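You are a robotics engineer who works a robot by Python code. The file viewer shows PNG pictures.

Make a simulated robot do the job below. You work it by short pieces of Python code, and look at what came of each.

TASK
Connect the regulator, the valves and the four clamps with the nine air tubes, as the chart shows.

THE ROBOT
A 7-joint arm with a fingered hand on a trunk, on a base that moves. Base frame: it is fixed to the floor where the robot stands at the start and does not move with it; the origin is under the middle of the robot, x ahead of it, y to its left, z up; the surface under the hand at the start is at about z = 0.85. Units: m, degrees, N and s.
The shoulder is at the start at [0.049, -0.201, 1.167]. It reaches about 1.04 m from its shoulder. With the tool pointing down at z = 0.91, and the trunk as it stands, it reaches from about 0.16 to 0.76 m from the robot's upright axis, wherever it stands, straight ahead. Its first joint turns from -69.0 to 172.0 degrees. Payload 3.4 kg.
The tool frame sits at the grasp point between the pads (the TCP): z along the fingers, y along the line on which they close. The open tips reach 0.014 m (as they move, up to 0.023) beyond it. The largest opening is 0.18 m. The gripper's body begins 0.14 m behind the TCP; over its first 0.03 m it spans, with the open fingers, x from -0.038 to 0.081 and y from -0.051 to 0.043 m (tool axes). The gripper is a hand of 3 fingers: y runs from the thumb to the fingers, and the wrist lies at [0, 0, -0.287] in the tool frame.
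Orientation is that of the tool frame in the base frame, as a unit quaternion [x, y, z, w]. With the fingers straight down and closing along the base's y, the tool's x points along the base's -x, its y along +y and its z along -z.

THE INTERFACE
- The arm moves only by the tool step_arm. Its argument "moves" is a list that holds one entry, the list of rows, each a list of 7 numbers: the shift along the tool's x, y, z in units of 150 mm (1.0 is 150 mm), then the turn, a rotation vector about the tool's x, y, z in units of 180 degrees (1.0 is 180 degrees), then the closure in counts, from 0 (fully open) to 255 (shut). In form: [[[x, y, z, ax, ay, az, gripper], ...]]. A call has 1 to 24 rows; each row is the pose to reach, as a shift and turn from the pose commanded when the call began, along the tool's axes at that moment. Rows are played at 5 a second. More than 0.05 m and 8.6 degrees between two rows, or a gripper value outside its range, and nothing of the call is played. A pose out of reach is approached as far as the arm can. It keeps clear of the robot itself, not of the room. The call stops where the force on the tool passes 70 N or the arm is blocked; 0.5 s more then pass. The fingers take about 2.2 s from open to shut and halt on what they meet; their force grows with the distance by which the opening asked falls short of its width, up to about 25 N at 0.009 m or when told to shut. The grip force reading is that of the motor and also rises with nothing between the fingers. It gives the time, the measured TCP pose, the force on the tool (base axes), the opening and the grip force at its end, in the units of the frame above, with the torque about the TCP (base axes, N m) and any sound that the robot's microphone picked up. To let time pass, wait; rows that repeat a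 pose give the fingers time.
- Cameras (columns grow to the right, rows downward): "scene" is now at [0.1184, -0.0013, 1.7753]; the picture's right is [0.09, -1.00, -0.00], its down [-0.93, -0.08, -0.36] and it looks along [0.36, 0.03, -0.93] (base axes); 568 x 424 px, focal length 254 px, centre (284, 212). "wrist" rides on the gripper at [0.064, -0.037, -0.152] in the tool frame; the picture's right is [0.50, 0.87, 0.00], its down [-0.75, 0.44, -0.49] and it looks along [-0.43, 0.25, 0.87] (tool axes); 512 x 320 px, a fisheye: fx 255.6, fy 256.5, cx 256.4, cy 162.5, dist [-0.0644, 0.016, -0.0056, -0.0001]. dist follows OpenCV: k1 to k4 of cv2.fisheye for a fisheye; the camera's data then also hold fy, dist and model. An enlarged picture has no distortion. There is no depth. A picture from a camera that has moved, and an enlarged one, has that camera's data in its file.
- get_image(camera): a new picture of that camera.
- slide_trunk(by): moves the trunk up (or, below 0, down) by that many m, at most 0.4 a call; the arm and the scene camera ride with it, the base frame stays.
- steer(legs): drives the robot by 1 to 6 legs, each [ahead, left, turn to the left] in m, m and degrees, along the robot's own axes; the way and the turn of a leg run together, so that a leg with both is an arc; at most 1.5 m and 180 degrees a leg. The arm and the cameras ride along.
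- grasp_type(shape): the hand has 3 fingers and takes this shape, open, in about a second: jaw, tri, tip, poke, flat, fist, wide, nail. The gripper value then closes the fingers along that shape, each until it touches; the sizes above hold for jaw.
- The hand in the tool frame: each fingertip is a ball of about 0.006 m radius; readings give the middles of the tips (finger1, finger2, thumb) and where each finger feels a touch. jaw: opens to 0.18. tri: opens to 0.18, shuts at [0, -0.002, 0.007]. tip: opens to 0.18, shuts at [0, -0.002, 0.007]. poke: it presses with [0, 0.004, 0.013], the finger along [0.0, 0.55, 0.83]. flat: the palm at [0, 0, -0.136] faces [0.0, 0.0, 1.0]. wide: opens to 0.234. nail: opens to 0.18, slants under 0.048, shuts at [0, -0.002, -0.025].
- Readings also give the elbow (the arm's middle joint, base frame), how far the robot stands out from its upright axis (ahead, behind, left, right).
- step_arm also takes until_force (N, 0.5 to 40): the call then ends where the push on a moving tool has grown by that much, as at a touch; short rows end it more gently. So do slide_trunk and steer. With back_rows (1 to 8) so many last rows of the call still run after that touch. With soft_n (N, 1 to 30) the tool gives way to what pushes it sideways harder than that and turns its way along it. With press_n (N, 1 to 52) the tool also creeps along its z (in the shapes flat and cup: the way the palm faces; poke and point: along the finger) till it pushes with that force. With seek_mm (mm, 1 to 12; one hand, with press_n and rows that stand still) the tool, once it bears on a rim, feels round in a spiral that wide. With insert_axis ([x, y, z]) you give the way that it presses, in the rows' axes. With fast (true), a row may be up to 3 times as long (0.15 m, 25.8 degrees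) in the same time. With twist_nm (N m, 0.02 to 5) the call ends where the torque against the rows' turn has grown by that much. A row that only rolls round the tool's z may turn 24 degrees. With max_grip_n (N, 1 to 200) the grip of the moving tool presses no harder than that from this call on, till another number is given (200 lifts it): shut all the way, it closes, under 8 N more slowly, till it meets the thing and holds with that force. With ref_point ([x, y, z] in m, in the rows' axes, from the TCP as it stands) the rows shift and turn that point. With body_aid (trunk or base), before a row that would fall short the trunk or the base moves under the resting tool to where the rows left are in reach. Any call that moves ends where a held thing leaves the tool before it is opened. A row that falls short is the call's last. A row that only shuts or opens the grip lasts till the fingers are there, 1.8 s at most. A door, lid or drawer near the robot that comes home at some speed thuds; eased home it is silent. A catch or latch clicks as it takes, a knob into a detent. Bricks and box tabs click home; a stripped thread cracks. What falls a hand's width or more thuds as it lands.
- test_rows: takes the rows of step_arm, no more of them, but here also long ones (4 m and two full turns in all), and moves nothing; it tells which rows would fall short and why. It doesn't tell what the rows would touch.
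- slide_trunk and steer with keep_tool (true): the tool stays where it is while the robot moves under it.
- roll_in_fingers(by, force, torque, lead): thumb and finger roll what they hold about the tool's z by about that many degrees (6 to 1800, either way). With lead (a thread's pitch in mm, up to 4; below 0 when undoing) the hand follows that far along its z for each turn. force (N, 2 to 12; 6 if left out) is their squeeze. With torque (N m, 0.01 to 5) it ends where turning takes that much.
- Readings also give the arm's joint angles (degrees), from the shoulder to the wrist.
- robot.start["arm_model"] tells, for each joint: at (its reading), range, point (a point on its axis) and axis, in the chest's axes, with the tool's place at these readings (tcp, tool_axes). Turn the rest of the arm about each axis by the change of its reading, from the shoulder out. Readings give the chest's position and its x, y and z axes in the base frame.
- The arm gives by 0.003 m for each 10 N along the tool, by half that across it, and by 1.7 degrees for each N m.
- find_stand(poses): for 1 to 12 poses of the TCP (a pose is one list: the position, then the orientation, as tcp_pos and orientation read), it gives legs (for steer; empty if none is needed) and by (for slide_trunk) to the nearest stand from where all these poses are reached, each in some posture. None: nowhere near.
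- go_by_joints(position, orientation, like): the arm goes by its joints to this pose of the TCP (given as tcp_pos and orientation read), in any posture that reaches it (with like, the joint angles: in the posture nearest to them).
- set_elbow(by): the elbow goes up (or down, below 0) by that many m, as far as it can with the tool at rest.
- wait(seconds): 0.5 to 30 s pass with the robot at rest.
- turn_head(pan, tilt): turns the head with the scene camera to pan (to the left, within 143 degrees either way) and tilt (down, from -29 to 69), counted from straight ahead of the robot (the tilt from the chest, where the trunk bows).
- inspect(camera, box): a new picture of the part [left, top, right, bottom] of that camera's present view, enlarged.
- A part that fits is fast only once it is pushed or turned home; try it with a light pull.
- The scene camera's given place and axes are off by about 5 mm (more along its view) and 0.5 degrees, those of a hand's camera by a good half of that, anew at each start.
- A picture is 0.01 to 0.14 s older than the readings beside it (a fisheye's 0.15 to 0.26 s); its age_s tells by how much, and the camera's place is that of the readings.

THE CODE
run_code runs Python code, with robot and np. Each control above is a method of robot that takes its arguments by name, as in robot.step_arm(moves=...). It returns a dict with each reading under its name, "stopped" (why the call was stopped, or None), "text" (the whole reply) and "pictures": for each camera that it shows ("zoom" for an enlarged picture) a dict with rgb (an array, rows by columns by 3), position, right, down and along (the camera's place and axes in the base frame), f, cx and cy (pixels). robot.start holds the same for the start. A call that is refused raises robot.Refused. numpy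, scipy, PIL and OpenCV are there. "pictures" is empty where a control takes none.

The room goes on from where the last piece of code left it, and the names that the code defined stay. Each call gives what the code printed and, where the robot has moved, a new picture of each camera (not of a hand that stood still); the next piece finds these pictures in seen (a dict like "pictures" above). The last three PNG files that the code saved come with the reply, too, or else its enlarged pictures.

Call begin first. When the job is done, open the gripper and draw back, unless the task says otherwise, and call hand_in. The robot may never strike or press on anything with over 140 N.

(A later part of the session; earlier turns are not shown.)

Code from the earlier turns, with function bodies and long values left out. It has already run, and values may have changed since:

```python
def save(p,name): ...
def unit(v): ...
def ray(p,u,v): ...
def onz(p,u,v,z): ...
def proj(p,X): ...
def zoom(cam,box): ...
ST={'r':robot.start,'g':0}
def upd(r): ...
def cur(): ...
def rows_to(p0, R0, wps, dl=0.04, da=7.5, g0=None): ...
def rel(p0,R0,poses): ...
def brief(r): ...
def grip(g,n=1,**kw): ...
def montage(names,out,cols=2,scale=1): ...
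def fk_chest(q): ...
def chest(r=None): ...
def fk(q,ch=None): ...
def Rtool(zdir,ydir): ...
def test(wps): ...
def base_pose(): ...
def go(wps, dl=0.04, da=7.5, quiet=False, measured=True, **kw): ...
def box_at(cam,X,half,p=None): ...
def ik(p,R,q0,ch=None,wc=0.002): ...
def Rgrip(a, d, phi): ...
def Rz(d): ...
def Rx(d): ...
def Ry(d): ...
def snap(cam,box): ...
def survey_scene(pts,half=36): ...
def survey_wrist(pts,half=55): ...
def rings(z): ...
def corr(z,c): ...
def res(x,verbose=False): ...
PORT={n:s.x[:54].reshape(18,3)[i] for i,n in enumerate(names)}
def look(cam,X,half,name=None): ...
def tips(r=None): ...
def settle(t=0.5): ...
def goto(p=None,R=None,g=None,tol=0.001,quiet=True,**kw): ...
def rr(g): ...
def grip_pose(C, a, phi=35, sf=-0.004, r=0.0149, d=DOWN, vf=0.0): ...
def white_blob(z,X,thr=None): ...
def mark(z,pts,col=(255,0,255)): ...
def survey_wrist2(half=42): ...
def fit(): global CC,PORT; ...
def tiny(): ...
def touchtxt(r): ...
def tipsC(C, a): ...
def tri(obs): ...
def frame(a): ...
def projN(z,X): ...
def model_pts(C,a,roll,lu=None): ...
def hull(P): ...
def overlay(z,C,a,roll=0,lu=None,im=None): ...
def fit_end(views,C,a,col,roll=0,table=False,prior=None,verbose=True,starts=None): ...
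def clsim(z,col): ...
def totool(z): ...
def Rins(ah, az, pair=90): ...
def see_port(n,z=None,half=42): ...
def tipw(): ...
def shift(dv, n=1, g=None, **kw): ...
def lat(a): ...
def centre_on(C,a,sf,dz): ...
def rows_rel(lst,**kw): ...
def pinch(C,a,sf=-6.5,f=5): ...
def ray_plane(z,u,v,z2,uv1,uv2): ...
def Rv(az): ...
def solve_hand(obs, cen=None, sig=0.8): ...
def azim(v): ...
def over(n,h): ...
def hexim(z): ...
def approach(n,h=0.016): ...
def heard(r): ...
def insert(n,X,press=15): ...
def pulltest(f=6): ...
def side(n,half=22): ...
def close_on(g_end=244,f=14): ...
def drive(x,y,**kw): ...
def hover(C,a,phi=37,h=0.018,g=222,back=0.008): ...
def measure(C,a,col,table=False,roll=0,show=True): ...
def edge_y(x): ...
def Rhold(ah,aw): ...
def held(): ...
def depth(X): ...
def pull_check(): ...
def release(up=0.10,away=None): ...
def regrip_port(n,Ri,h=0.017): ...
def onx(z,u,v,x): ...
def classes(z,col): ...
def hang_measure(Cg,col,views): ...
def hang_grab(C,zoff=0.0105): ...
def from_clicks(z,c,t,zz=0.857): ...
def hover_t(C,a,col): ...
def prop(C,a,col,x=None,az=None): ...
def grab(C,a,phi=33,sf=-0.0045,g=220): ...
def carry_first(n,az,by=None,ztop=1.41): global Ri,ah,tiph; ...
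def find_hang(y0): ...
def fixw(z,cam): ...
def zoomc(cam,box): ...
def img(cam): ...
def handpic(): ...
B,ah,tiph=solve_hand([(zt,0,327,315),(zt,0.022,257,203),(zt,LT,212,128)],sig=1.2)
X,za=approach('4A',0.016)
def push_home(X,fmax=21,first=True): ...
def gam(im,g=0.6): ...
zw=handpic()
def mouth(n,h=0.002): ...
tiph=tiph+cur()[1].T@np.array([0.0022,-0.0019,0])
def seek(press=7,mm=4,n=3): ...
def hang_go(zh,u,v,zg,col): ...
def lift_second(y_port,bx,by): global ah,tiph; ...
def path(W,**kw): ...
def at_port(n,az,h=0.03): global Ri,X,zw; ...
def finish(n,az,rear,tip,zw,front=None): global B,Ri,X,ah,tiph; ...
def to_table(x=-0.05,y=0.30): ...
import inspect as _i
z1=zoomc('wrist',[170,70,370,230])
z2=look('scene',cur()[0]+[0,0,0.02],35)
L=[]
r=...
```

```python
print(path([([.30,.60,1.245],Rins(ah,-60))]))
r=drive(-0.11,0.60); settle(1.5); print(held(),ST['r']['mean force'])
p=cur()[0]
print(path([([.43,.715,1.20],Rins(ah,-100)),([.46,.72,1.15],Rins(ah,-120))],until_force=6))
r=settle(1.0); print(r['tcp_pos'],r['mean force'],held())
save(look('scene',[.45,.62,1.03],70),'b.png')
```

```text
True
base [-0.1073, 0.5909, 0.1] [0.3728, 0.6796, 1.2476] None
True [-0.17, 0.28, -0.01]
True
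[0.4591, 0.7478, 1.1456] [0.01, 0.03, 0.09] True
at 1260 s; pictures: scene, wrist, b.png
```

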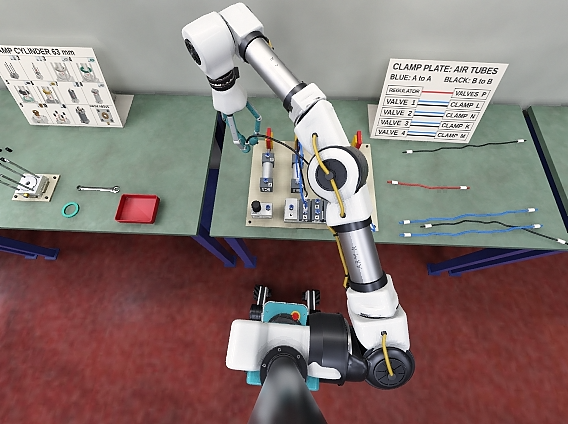

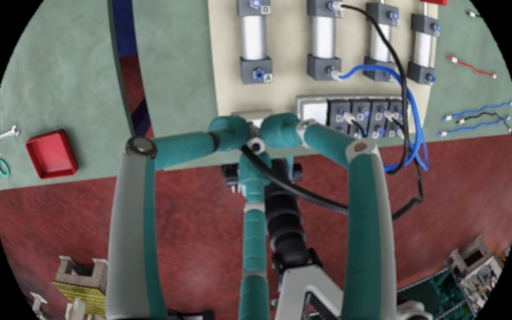

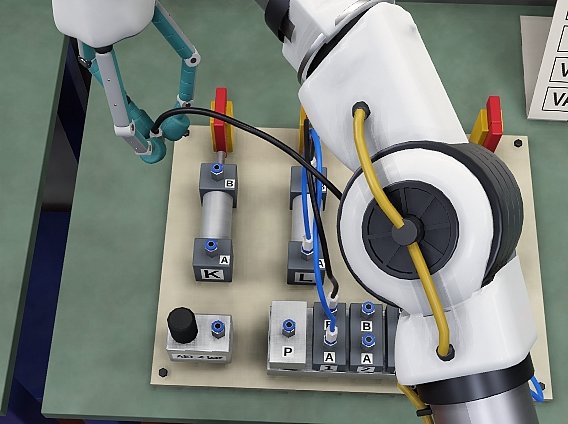

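```python
for i in range(8):
    r=upd(robot.wait(seconds=0.5)); print(r['tcp_pos'],r['robot x, y, heading'],r.get('joints') or [k for k in r.keys()] if i==0 else '',r['elbow'])
print(brief(r))
```

```text
[0.4591, 0.7444, 1.1454] [-0.1081, 0.5897, 0.2] ['stopped', 'text', 'time', 'tcp_pos', 'orientation', 'force', 'mean force', 'torque', 'gripper_width', 'finger_force', 'shape', 'fingertips', 'touch', 'joint angles', 'elbow', 'trunk travel left (down, up)', 'robot x, y, heading', 'stands out', 'chest position', 'chest axes', 'head pan, tilt', 'pictures'] [0.2551, 0.5149, 1.3513]
[0.4594, 0.748, 1.1468] [-0.109, 0.5943, 0.1]  [0.2563, 0.5156, 1.3488]
[0.4599, 0.7465, 1.1465] [-0.109, 0.5939, 0.1]  [0.2563, 0.5156, 1.3488]
[0.4599, 0.7464, 1.1465] [-0.109, 0.594, 0.1]  [0.2563, 0.5156, 1.3488]
[0.4599, 0.7465, 1.1465] [-0.109, 0.5941, 0.1]  [0.2563, 0.5156, 1.3488]
[0.4598, 0.7466, 1.1464] [-0.109, 0.5941, 0.1]  [0.2563, 0.5156, 1.3488]
[0.4599, 0.7466, 1.1464] [-0.109, 0.594, 0.1]  [0.2563, 0.5156, 1.3488]
[0.4599, 0.7466, 1.1464] [-0.109, 0.594, 0.1]  [0.2563, 0.5156, 1.3488]
t=1264.0 p=[0.4599, 0.7466, 1.1464] F=[-0.3, 0.2, -0.3] T=[-0.01, 0.0, -0.01] w=0.0118 ff=11.5 q=[127.3, -14.4, -114.4, 32.7, -50.1, 108.6, -16.5] stop=None
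at 1264 s; pictures: scene, wrist
```

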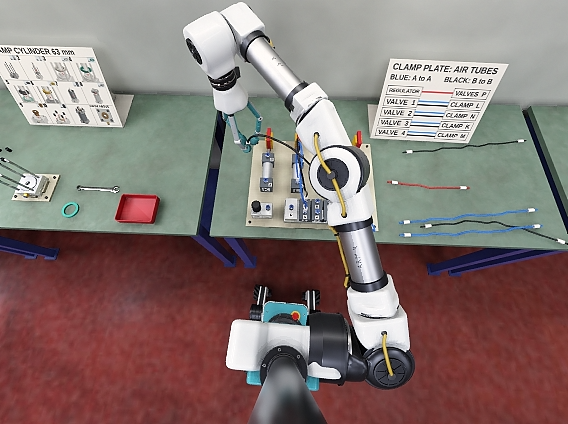

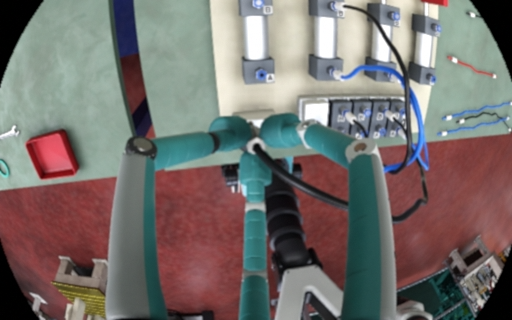

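```python
def still(tol=0.0004,nmax=24):
    prev=np.array(upd(robot.wait(seconds=0.5))['tcp_pos']);k=0
    for i in range(nmax):
        r=upd(robot.wait(seconds=0.5)); p=np.array(r['tcp_pos'])
        k=k+1 if np.linalg.norm(p-prev)<tol else 0; prev=p
        if k>=2: break
    return r
_drive0=drive
def drive(x,y,**kw):
    r=_drive0(x,y,**kw); st=r['stopped']; r=still(); r['stopped']=st; return r
print(path([([.46,.72,1.13],Rins(ah,-120))]))
drive(-0.05,0.61)
n='KB';az=-125;Ri=Rins(ah,az)
print(path([(PORT[n]+[-0.01,0.005,0.10]-Ri@tiph,Ri),(PORT[n]+[0,0,0.05]-Ri@tiph,Ri)],until_force=6))
at_port(n,az)
```

```text
True
base [-0.0515, 0.6091, 0.3] [0.5184, 0.7306, 1.132] None
True
port seen [0.5693 0.7138 0.929 ] survey [0.5681 0.7142 0.929 ] tip [0.5688 0.715  0.9577] [0.03, -0.28, -0.25]
True [[0.0093, 0.0054, 0.0063], [-0.0089, 0.0053, 0.0076], [0.0001, -0.0101, 0.007]]
at 1280 s; pictures: scene, wrist, a.png
```

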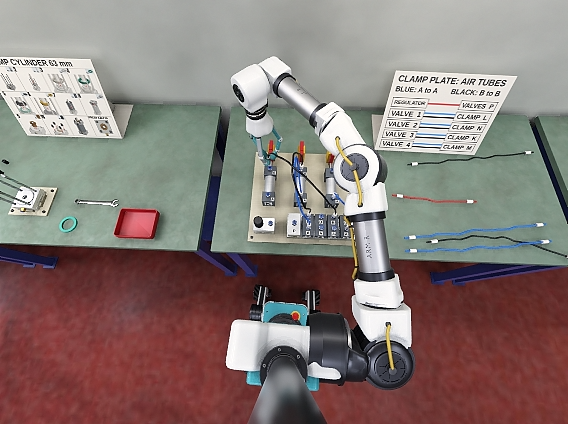

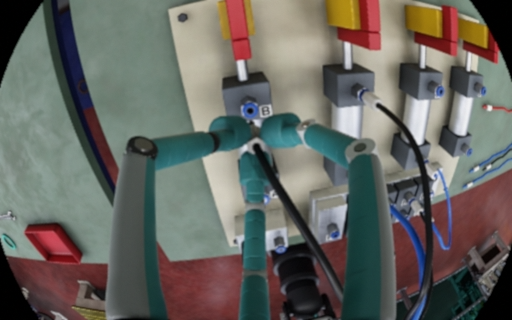

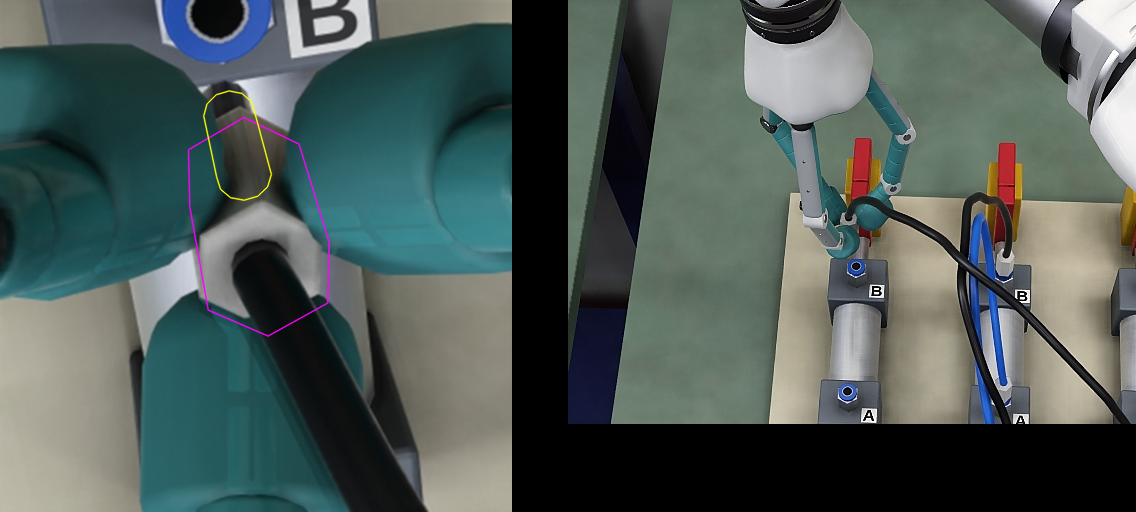

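```python
ok=finish('KB',-125,(260,260),(227,103),zw,front=(236,160)); print(ok)
```

```text
rear [-0.      0.0002  0.0026] axis [-0.0026 -0.1238  0.9923] phi 7.1 tip [-0.0001 -0.0046  0.041 ] res [-0.1 -0.4 -0.5 -0.5  0.9  1.   0.3  0.7  0.1  0.7]
port seen [0.5684 0.7143 0.929 ] survey [0.5681 0.7142 0.929 ] tip [0.5671 0.7157 0.9495] [-0.29, -0.31, 0.09]
-0.6:-0 -1.7:-1 1.5:1 3.2:2 3.1:4 3.3:4 5.2:9
JAM [-0.9, -0.1, 8.8]
seek ['the tool went since the first touch: [-0.0002, 0.002, -0.0049]'] None 10.2 [[0.0087, 0.0044, 0.0067], [-0.0079, 0.0046, 0.0054], [-0.0004, -0.0095, 0.0059]]
10.3:4 10.6:6 11.1:10 11.2:12 12.5:14 15.3:13 14.7:15 15.1:15 15.9:17
JAM [-2.8, -2.1, 17.1]
False
at 1311 s; pictures: scene, wrist, a.png
```

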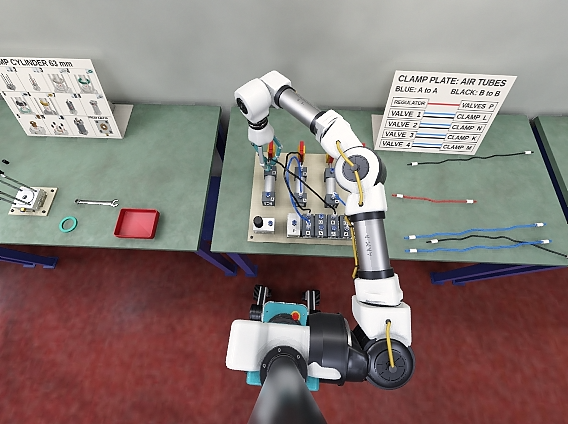

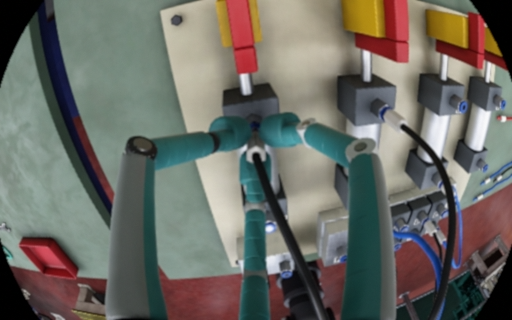

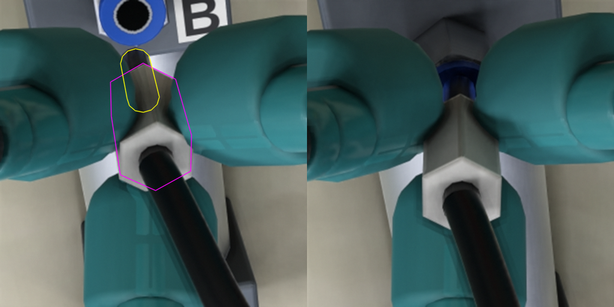

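```python
r=settle(0.8); print(r['mean force'],r['fingertips'],r['gripper_width'],touchtxt(r),depth(X))
zw=handpic(); zs=look('scene',PORT['KB']+[0,0,.015],12)
im=(255*(zw['rgb']/255.)**0.65).astype(np.uint8); z2=dict(zw); z2['rgb']=im
montage([mark(z2,[X,X+[0,0,.01],X+[0,0,.02],X+[0,0,.03]]),mark(zs,[X,X+[0,0,.01],X+[0,0,.02],X+[0,0,.03]])],'a.png')
```

```text
[-0.25, -0.12, 3.03] [[0.0076, 0.0055, 0.0062], [-0.0089, 0.0045, 0.0056], [-0.0002, -0.0104, 0.0057]] 0.0115 ['touch: [[0.005, 0.0035, 0.0068], [-0.0055, 0.0014, 0.0062], [0.0003, -0.006, 0.0076]]'] 15.060723621334708
at 1314 s; pictures: scene, wrist, a.png
```

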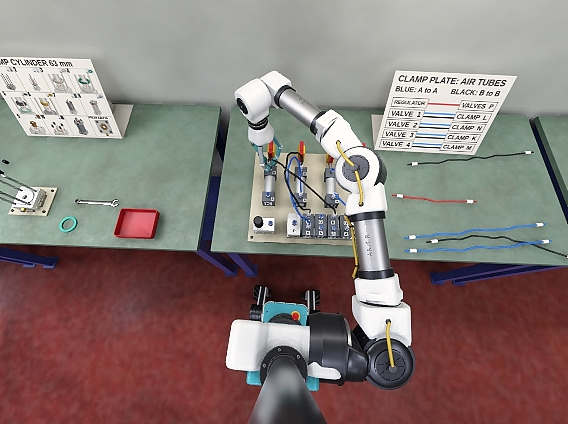

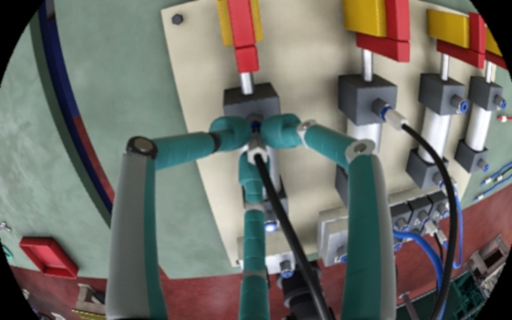

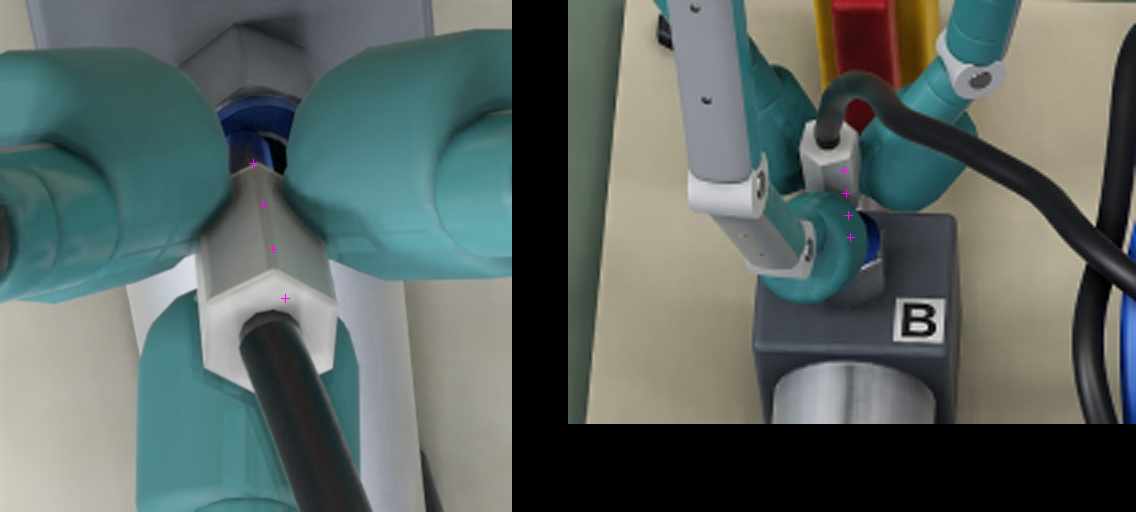

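```python
r=shift([0,0,0.007],3); r=still(); print(r['mean force'],r['fingertips'],r['gripper_width'],r['tcp_pos'])
zw=handpic(); zs=look('scene',PORT['KB']+[0,0,.025],12)
def gam(z,g=0.65):
    z2=dict(z); z2['rgb']=(255*(z['rgb']/255.)**g).astype(np.uint8); return z2
montage([mark(gam(zw),[X]),mark(zs,[X])],'a.png')
```

```text
[-0.28, 0.05, -0.11] [[0.0083, 0.0051, 0.0064], [-0.0081, 0.0043, 0.0058], [-0.0002, -0.0104, 0.0057]] 0.0116 [0.5719, 0.7166, 0.9588]
at 1320 s; pictures: scene, wrist, a.png
```

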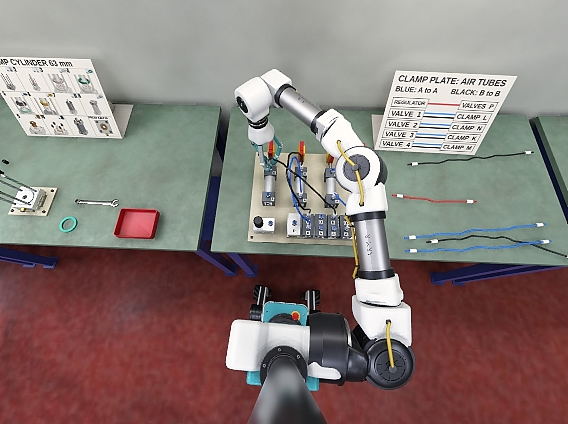

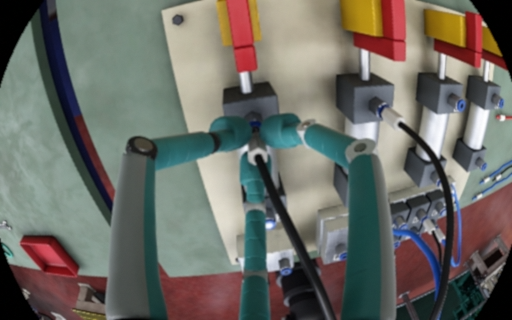

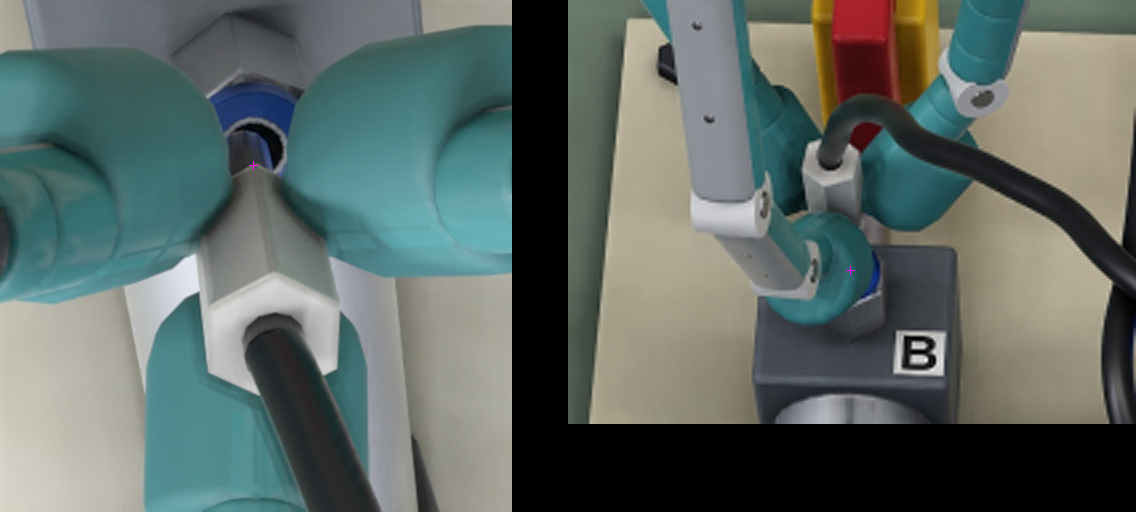

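```python
p0=cur()[0]
r=shift([-0.0016,-0.0014,0],2); r=settle(0.6); print((cur()[0]-p0)*1e3)
def touchdown(F=2.0,maxd=0.010,step=0.001):
    z0=cur()[0][2];L=[]
    while True:
        r=shift([0,0,-step],1); r=settle(0.5); d=z0-cur()[0][2]; f=r['mean force']; L.append(f"{d*1e3:.1f}:{f[2]:.1f}")
        if f[2]>F or d>maxd or len(L)>20: break
    print(' '.join(L),f); return f[2]>F
print(touchdown(2.0,0.009), (cur()[0]-p0)*1e3)
zw=handpic(); save(gam(zw),'a.png')
```

```text
[-2.8 -1.3  1.5]
0.6:0.0 1.8:0.0 1.7:0.3 3.2:0.2 3.2:0.3 4.8:-0.0 6.1:0.4 5.9:1.0 8.3:0.9 8.9:1.7 9.9:1.3 [-1.31, 0.04, 1.31]
False [-3.9 -2.  -8.4]
at 1337 s; pictures: scene, wrist, a.png
```

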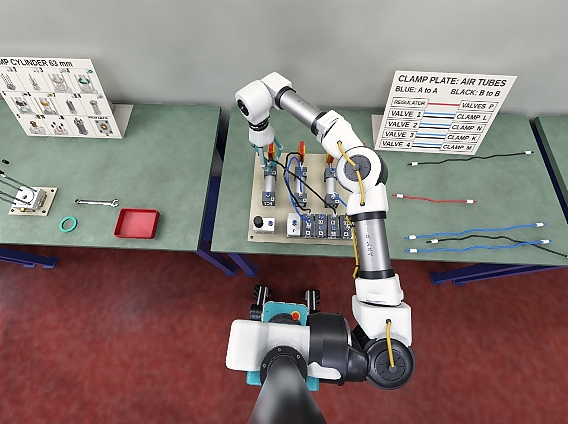

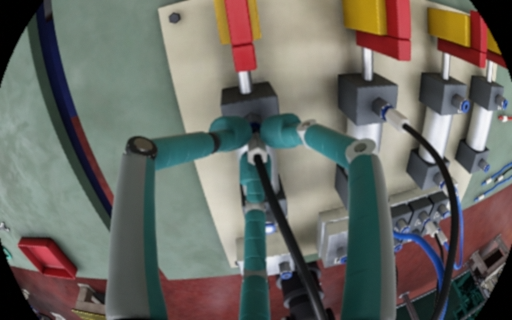

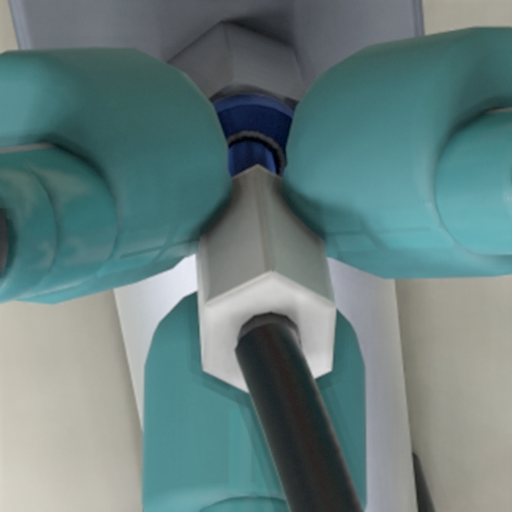

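```python
print(touchdown(6.0,0.006)); r=ST['r']; print(r['tcp_pos'],r['fingertips'],touchtxt(r))
zw=handpic(); zs=look('scene',PORT['KB']+[0,0,.015],12)
montage([gam(zw)['rgb'],mark(zs,[X,X+[0,0,.0235],X+[0,0,.0387]])],'a.png')
```

```text
-1.1:3.0 0.8:3.1 1.2:3.8 2.6:3.6 4.1:2.4 5.0:3.5 5.4:3.7 4.2:5.3 6.4:5.9 [-0.99, -0.16, 5.88]
False
[0.5684, 0.7146, 0.944] [[0.0081, 0.0053, 0.0066], [-0.0076, 0.0042, 0.0058], [-0.0002, -0.0104, 0.0057]] ['touch: [[0.0054, 0.0033, 0.0054], [-0.0055, 0.0027, 0.0058], [-0.0002, -0.0059, 0.0065]]']
at 1346 s; pictures: scene, wrist, a.png
```

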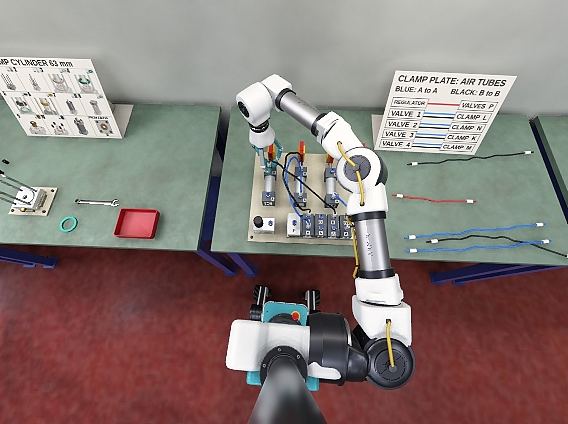

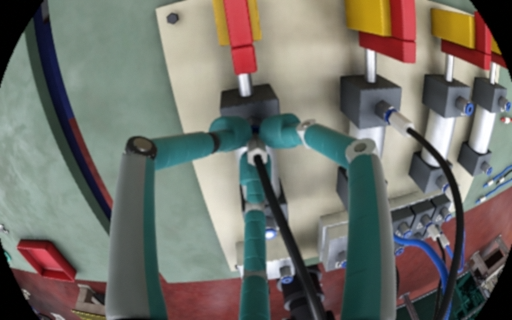

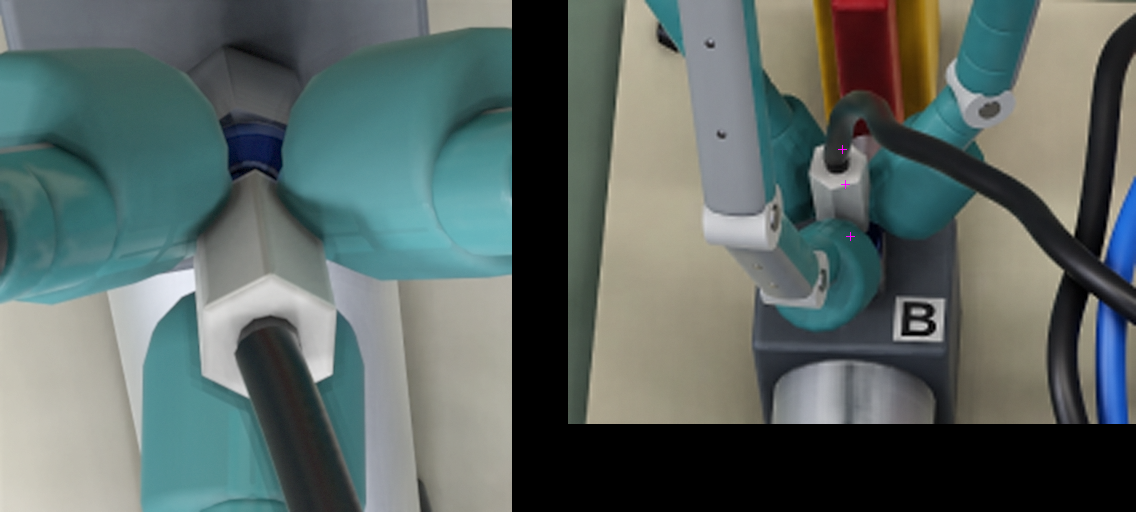

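```python
r=shift([0,0,0.002],2); r=settle(0.5); print(r['mean force'],r['tcp_pos'])
r=grip(225,2); r=settle(0.5)
p,R=cur(); r=go([(np.array([p[0],p[1],0.9555]),R)],dl=0.004,quiet=True); r=settle(0.8); print(r['tcp_pos'],r['mean force'])
z1=handpic()
r=close_on(246,15); r=settle(0.6); print(r['fingertips'],r['gripper_width'],r['finger_force'],r['mean force'])
z2=handpic(); montage([gam(z1)['rgb'],gam(z2)['rgb']],'a.png',scale=0.8)
```

```text
[-1.04, -0.58, 3.93] [0.5684, 0.7146, 0.944]
[0.5679, 0.7129, 0.9553] [0.07, -0.17, -0.05]
grip 0.0144 10.5 [[0.008, 0.0048, 0.0056], [-0.0094, 0.0042, 0.0063], [0.0003, -0.0096, 0.0065]] [-0.19, -0.02, 0.15]
[[0.008, 0.0048, 0.0056], [-0.0094, 0.0042, 0.0063], [0.0003, -0.0096, 0.0065]] 0.0144 10.8 [-0.65, -0.25, 0.22]
at 1358 s; pictures: scene, wrist, a.png
```

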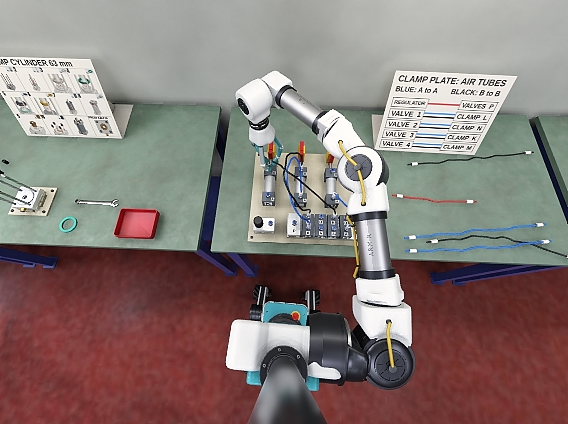

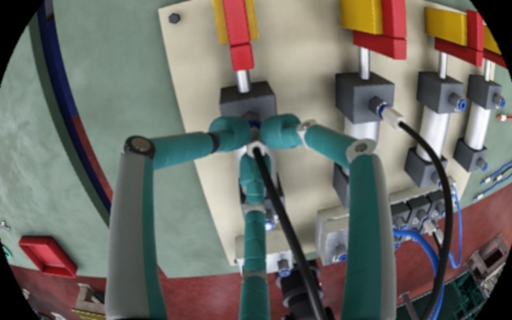

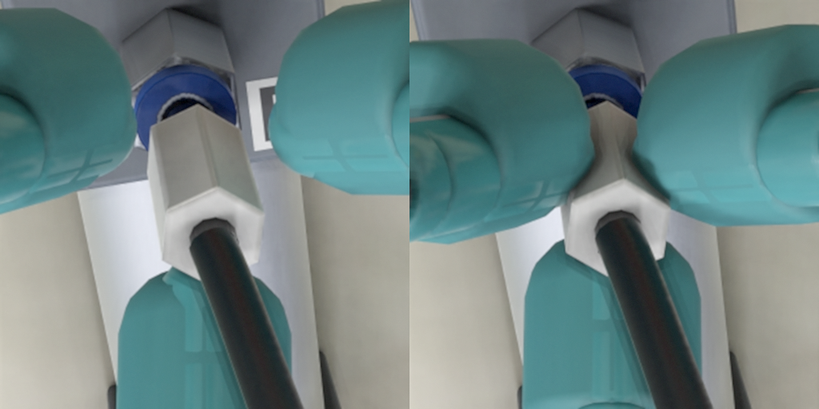

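```python
def push_more(fmax=21,dmax=0.013):
    z0=cur()[0][2];L=[];snap=False
    for i in range(22):
        r=shift([0,0,-0.0015],1); h=heard(r); snap|=any('snap' in s for s in h); d=z0-cur()[0][2]
        L.append(f"{d*1e3:.1f}:{r['force'][2]:.0f}"+('*' if h else ''))
        if r['force'][2]>fmax or r['gripper_width']<0.007 or d>dmax: break
    print(' '.join(L),'snap',snap,r['force'],r['fingertips']); return snap
r=grip(247,2,max_grip_n=16)
s=push_more(); ok=pull_check() if s else False
save(gam(handpic()),'a.png')
```

```text
-1.8:1 0.2:5 0.5:6 1.7:8 2.0:9 5.0:8* 5.0:8 7.5:8 7.5:9 8.0:13 8.4:15 8.8:17 8.6:21 snap True [-0.8, -1.8, 21.1] [[0.0086, 0.0057, 0.0054], [-0.0083, 0.0066, 0.0053], [0.0002, -0.0079, 0.0032]]
pull 0:0.6 0.4:0.1 0.2:-0.8 1.4:-2.5 4.2:-1.8 6.0:-2.0 LOOSE
at 1374 s; pictures: scene, wrist, a.png
```

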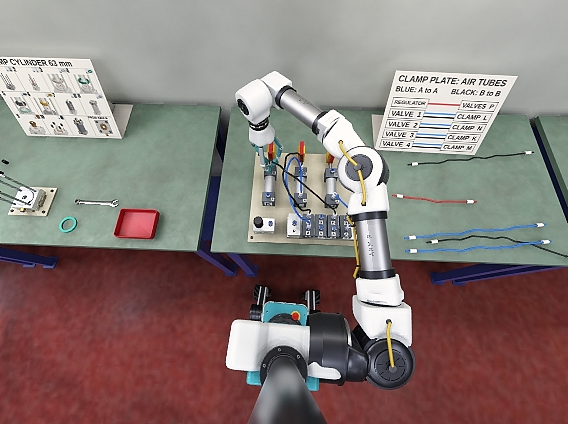

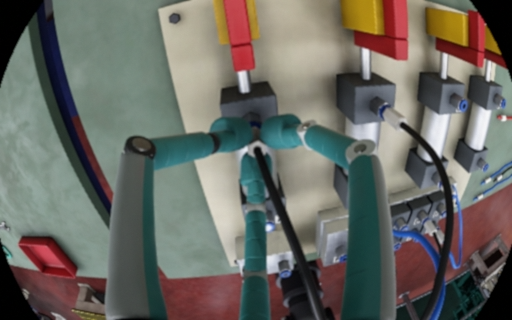

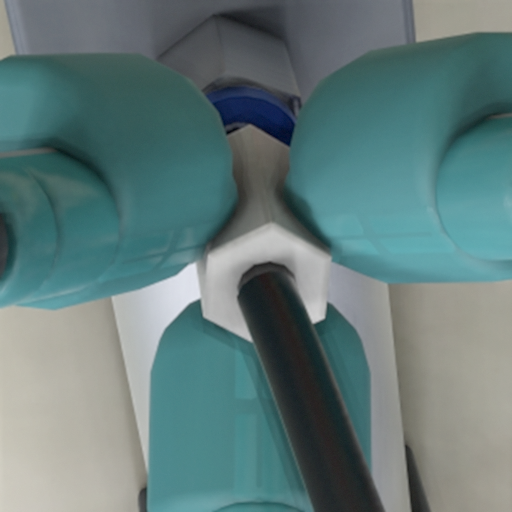

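```python
s=push_more(25,0.014); r=settle(0.6); print(r['mean force'],r['tcp_pos'],heard(r),r['fingertips'],r['gripper_width'])
z1=handpic()
ok=pull_check()
montage([gam(z1)['rgb'],gam(handpic())['rgb']],'a.png',scale=0.8)
```

```text
0.1:-1 1.7:1 2.1:3 2.5:5 2.7:6 3.7:8 3.8:8 6.0:9 7.4:11 7.7:13 7.9:14 8.4:17 8.4:19 9.7:22 10.0:24 10.1:24 11.7:25 snap False [0.7, -0.4, 25.4] [[0.008, 0.006, 0.006], [-0.0076, 0.0062, 0.0046], [-0.0001, -0.0075, 0.0044]]
[0.11, -0.91, 23.72] [0.5689, 0.7161, 0.9428] [] [[0.008, 0.006, 0.006], [-0.0076, 0.0062, 0.0046], [-0.0001, -0.0075, 0.0044]] 0.017
pull 0:1.0 0.4:0.2 2.0:-0.4 1.8:-1.5 3.9:-1.1 5.8:-1.8 LOOSE
at 1391 s; pictures: scene, wrist, a.png
```

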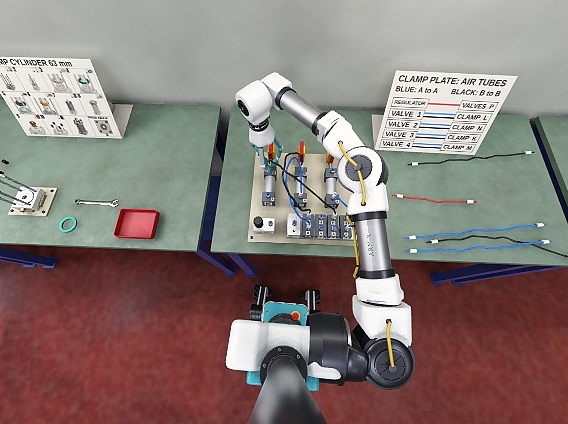

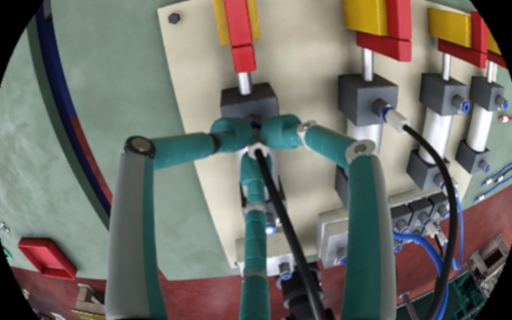

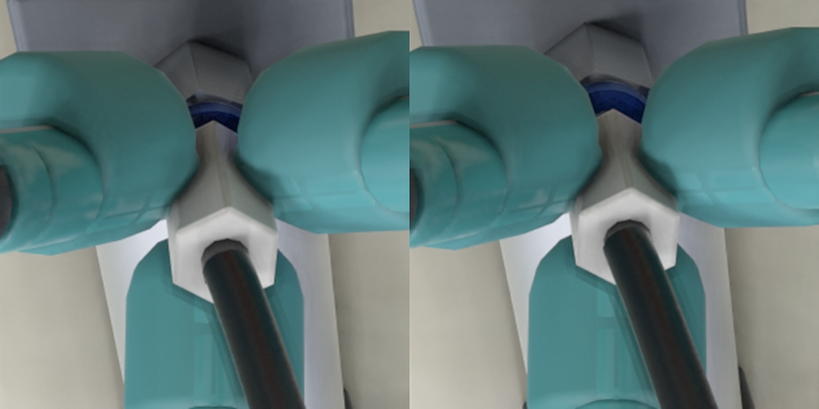

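```python
r=settle(0.6); print(r['tcp_pos'],r['mean force'],r['fingertips'],r['gripper_width'],r['finger_force'],touchtxt(r))
r=grip(215,2); r=settle(0.8); print(r['tcp_pos'],r['mean force'])
zw=handpic(); zs=look('scene',PORT['KB']+[0,0,.015],12)
montage([mark(gam(zw),[X,X+[0,0,.0235]]),mark(zs,[X,X+[0,0,.0235],X+[0,0,.0387]])],'a.png')
```

```text
[0.5694, 0.7157, 0.9507] [-1.15, -0.36, -1.43] [[0.0077, 0.0063, 0.0066], [-0.0091, 0.0059, 0.0054], [-0.0008, -0.009, 0.0047]] 0.0142 10.8 ['touch: [[0.0042, 0.0035, 0.0057], [-0.0049, 0.0045, 0.0056], [-0.0001, -0.0049, 0.0047]]']
[0.5689, 0.7152, 0.952] [-0.04, 0.12, 0.05]
at 1395 s; pictures: scene, wrist, a.png
```

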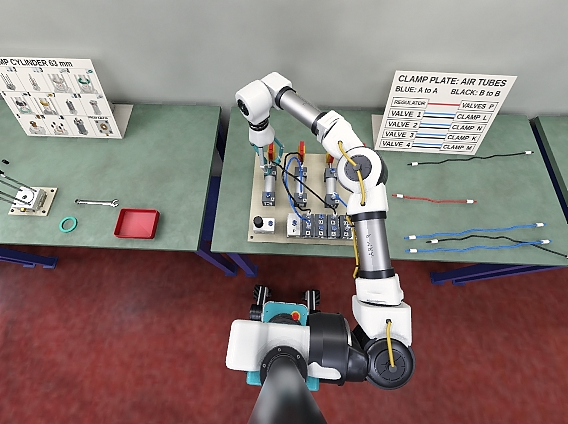

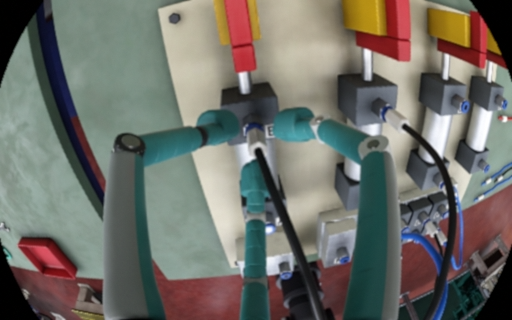

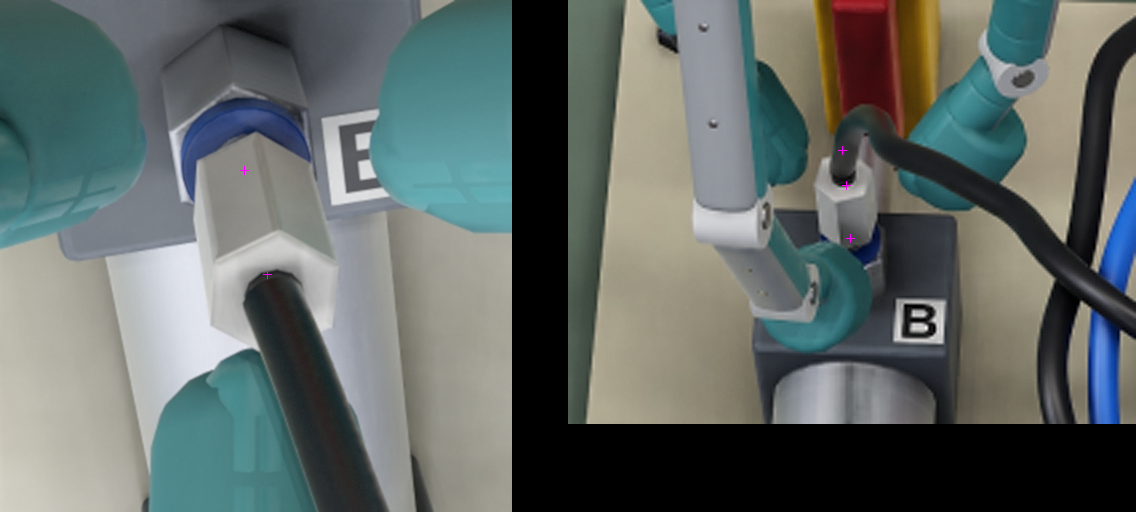

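```python
p,R=cur(); r=go([(np.array([0.5689,0.7150,0.9565]),R)],dl=0.004,quiet=True); r=settle(0.8); print(r['tcp_pos'])
r=close_on(247,18); r=settle(0.6); print(r['fingertips'],r['gripper_width'],r['finger_force'],r['mean force'],r['torque'])
Z=[gam(handpic())['rgb']]
s=push_more(17,0.014); r=settle(0.5); print(r['mean force'],r['tcp_pos'],r['torque'],r['gripper_width'],r['finger_force'])
Z.append(gam(handpic())['rgb'])
montage(Z,'a.png',scale=0.9)
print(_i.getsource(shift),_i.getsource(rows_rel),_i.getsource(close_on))
```

```text
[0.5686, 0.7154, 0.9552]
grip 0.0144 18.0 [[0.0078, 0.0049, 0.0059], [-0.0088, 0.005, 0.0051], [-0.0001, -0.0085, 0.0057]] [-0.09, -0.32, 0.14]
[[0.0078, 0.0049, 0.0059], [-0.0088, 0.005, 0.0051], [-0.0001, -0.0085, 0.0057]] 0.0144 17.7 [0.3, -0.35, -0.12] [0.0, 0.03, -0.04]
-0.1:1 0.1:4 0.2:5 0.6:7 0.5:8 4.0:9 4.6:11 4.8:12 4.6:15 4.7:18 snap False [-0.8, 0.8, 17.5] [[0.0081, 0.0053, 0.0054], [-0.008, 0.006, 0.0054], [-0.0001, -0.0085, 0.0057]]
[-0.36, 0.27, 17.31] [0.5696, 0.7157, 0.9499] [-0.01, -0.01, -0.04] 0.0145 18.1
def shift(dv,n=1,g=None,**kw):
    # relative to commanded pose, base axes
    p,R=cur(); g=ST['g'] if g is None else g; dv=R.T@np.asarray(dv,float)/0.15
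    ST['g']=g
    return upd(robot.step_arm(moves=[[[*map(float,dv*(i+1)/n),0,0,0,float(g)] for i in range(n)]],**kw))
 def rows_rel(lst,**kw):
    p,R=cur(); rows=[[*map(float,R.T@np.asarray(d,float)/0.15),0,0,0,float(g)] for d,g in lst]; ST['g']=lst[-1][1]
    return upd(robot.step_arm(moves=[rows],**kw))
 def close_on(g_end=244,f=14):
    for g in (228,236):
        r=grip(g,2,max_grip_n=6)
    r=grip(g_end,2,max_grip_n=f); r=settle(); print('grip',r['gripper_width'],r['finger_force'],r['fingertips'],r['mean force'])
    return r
at 1406 s; pictures: scene, wrist, a.png
```

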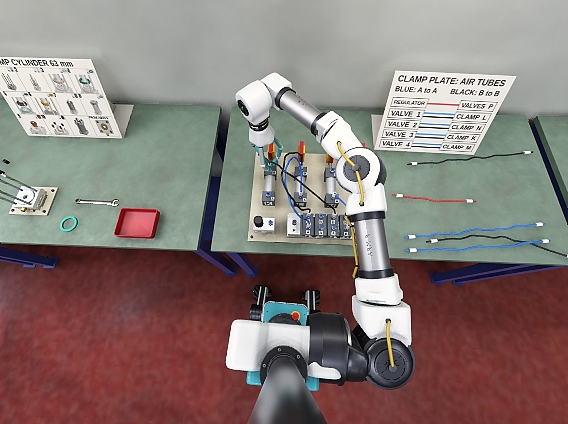

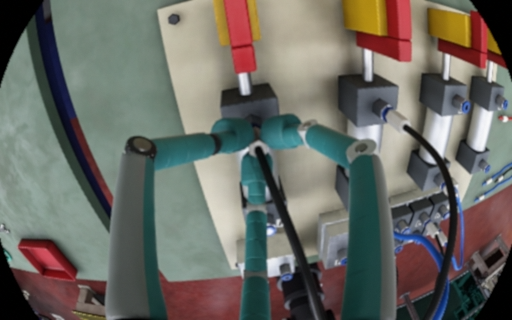

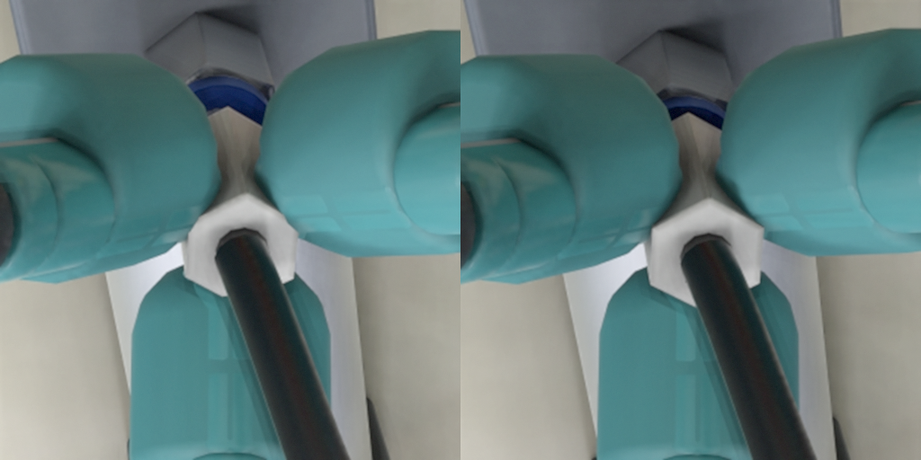

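```python
s=push_more(25,0.005); r=settle(0.5); print(r['mean force'],r['tcp_pos'],r['gripper_width'],r['finger_force'],heard(r),touchtxt(r))
Z=[gam(handpic())['rgb']]
ok=pull_check()
Z.append(gam(handpic())['rgb'])
montage(Z,'a.png',scale=0.9)
```

```text
1.9:19 2.1:20 2.3:21 0.4:23 2.2:27 snap False [0.5, 0.1, 27.1] [[0.0079, 0.0069, 0.0053], [-0.0091, 0.0061, 0.0048], [0.0001, -0.006, 0.0026]]
[0.6, 0.5, 25.81] [0.571, 0.716, 0.9474] 0.017 18.5 [] ['touch: [[0.0046, 0.005, 0.0045], [-0.0057, 0.0055, 0.0043], [0.0003, -0.0024, 0.0045]]']
pull 0:0.7 0.4:-0.1 0.0:0.1 0.2:0.1 1.5:-2.2 3.8:-2.4 4.9:-1.7 9.4:-1.9 LOOSE
at 1419 s; pictures: scene, wrist, a.png
```

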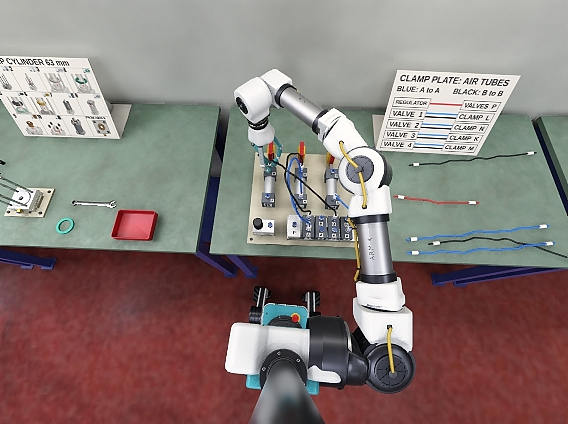

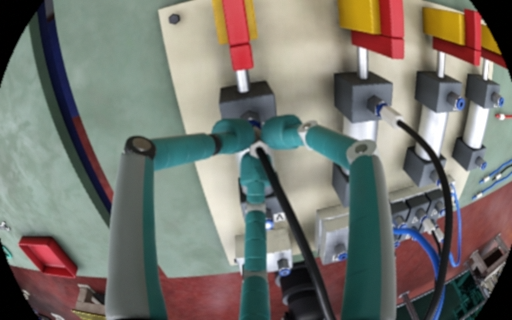

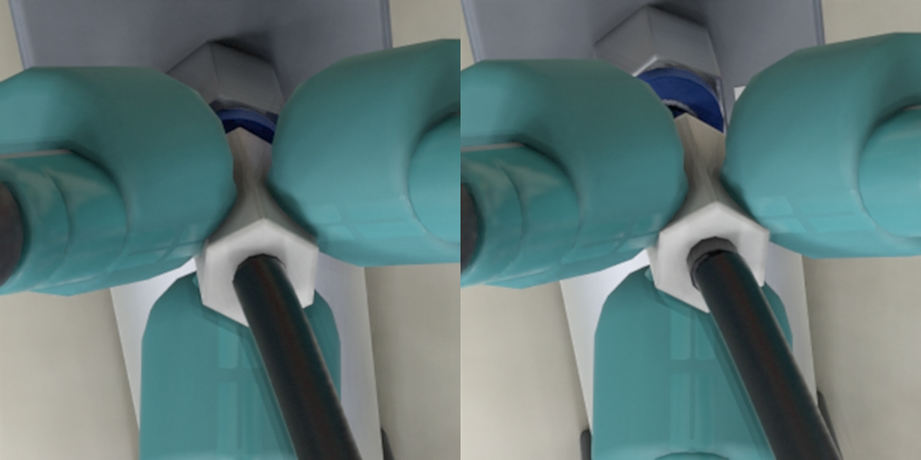

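```python
r=still(); print(r['tcp_pos'],r['mean force'],r['fingertips'],r['gripper_width'],r['finger_force'])
Z=[gam(handpic())['rgb']]
def push_log(fmax,dmax,step=0.001):
    z0=cur()[0][2]
    for i in range(40):
        r=shift([0,0,-step],1); h=heard(r); r=settle(0.5); h+=heard(r); d=z0-cur()[0][2]; ft=np.array(r['fingertips'])
        print(f"{d*1e3:.1f}",r['mean force'],r['torque'],round(ft[:,2].mean()*1e3,1),h)
        if r['mean force'][2]>fmax or d>dmax or r['gripper_width']<0.007: break
push_log(13,0.016)
Z.append(gam(handpic())['rgb'])
montage(Z,'a.png',scale=0.9)
```

```text
[0.5688, 0.7138, 0.9589] [-0.23, 0.86, -0.3] [[0.009, 0.0057, 0.0069], [-0.0093, 0.0056, 0.0053], [0.0004, -0.0071, 0.0053]] 0.0146 18.2
-0.1 [-0.39, 0.94, 2.1] [0.0, 0.03, -0.03] 5.9 []
-0.1 [-0.73, 0.51, 2.61] [0.02, -0.03, 0.01] 5.9 []
0.7 [-0.48, 0.22, 2.69] [0.02, 0.0, -0.01] 5.9 []
1.2 [0.07, 0.14, 4.09] [-0.01, 0.02, -0.03] 5.9 []
2.3 [-0.45, 0.75, 5.95] [0.01, -0.03, -0.06] 5.9 []
2.6 [-0.25, 0.15, 6.52] [0.01, 0.0, 0.01] 5.9 []
2.6 [-0.18, 0.15, 7.06] [0.0, 0.02, 0.04] 5.9 []
3.6 [0.18, 0.97, 9.04] [0.0, 0.02, -0.01] 5.9 []
4.1 [0.2, 0.44, 9.33] [0.0, 0.04, 0.01] 5.9 []
5.7 [0.18, 0.25, 9.91] [-0.01, 0.0, -0.01] 5.9 []
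6.4 [0.1, 0.28, 10.93] [-0.04, 0.02, -0.02] 5.9 []
6.5 [0.05, 1.07, 9.26] [0.01, 0.01, -0.05] 5.6 []
7.4 [0.93, 1.6, 8.88] [0.02, 0.0, -0.03] 5.6 []
9.2 [0.48, 0.94, 8.99] [0.0, -0.01, -0.03] 5.6 []
9.5 [0.01, 1.73, 9.53] [0.0, 0.02, -0.01] 5.6 []
9.6 [0.63, 1.71, 9.09] [0.0, 0.0, 0.01] 5.6 []
8.7 [-0.22, 1.45, 10.26] [0.0, 0.04, 0.01] 5.6 []
9.0 [0.02, 1.29, 12.81] [0.0, -0.03, -0.05] 5.6 []
10.6 [1.28, 1.96, 15.2] [0.03, 0.01, 0.01] 5.6 []
at 1438 s; pictures: scene, wrist, a.png
```

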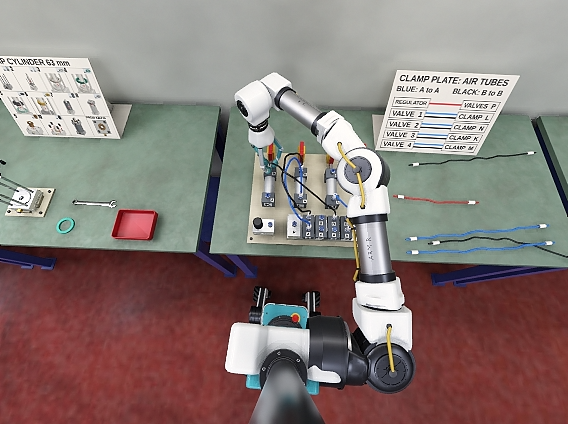

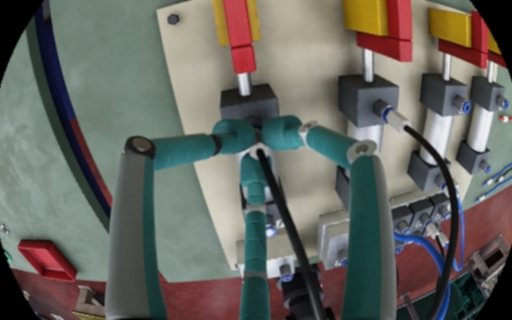

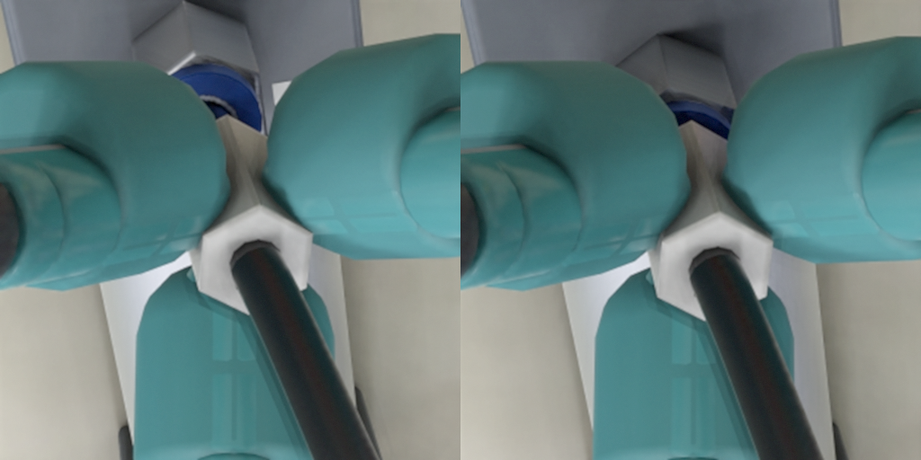

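```python
r=shift([0,0,0.007],3); r=settle(0.5); print(r['mean force'],r['tcp_pos'])
r=grip(205,2); r=still(); p,R=cur(); pK,RK=p.copy(),R.copy()
r=go([(p+[0,0,0.02],R)],dl=0.01,quiet=True,until_force=5); still()
zL=look('wrist',PORT['LB']+[0,0,.008],13)
d=PORT['KB']-PORT['LB']
r=go([(p+[0,0,0.07],R),(p+d*0.6+[0.02,0,0.07],R),(p+d+[0,0,0.02],R)],dl=0.015,quiet=True,until_force=5); print(r['stopped']); still()
zK=look('wrist',PORT['KB']+[0,0,.008],13)
montage([mark(gam(zL),[PORT['LB'],PORT['LB']+[0,0,.0235]]),mark(gam(zK),[PORT['KB'],PORT['KB']+[0,0,.0235]])],'a.png')
print(zL['position'],zK['position'])
```

```text
[-0.3, 0.04, 4.68] [0.5686, 0.7144, 0.949]
None
[0.6556 0.7244 1.1193] [0.6721 0.7953 1.172 ]
at 1453 s; pictures: scene, wrist, a.png
```

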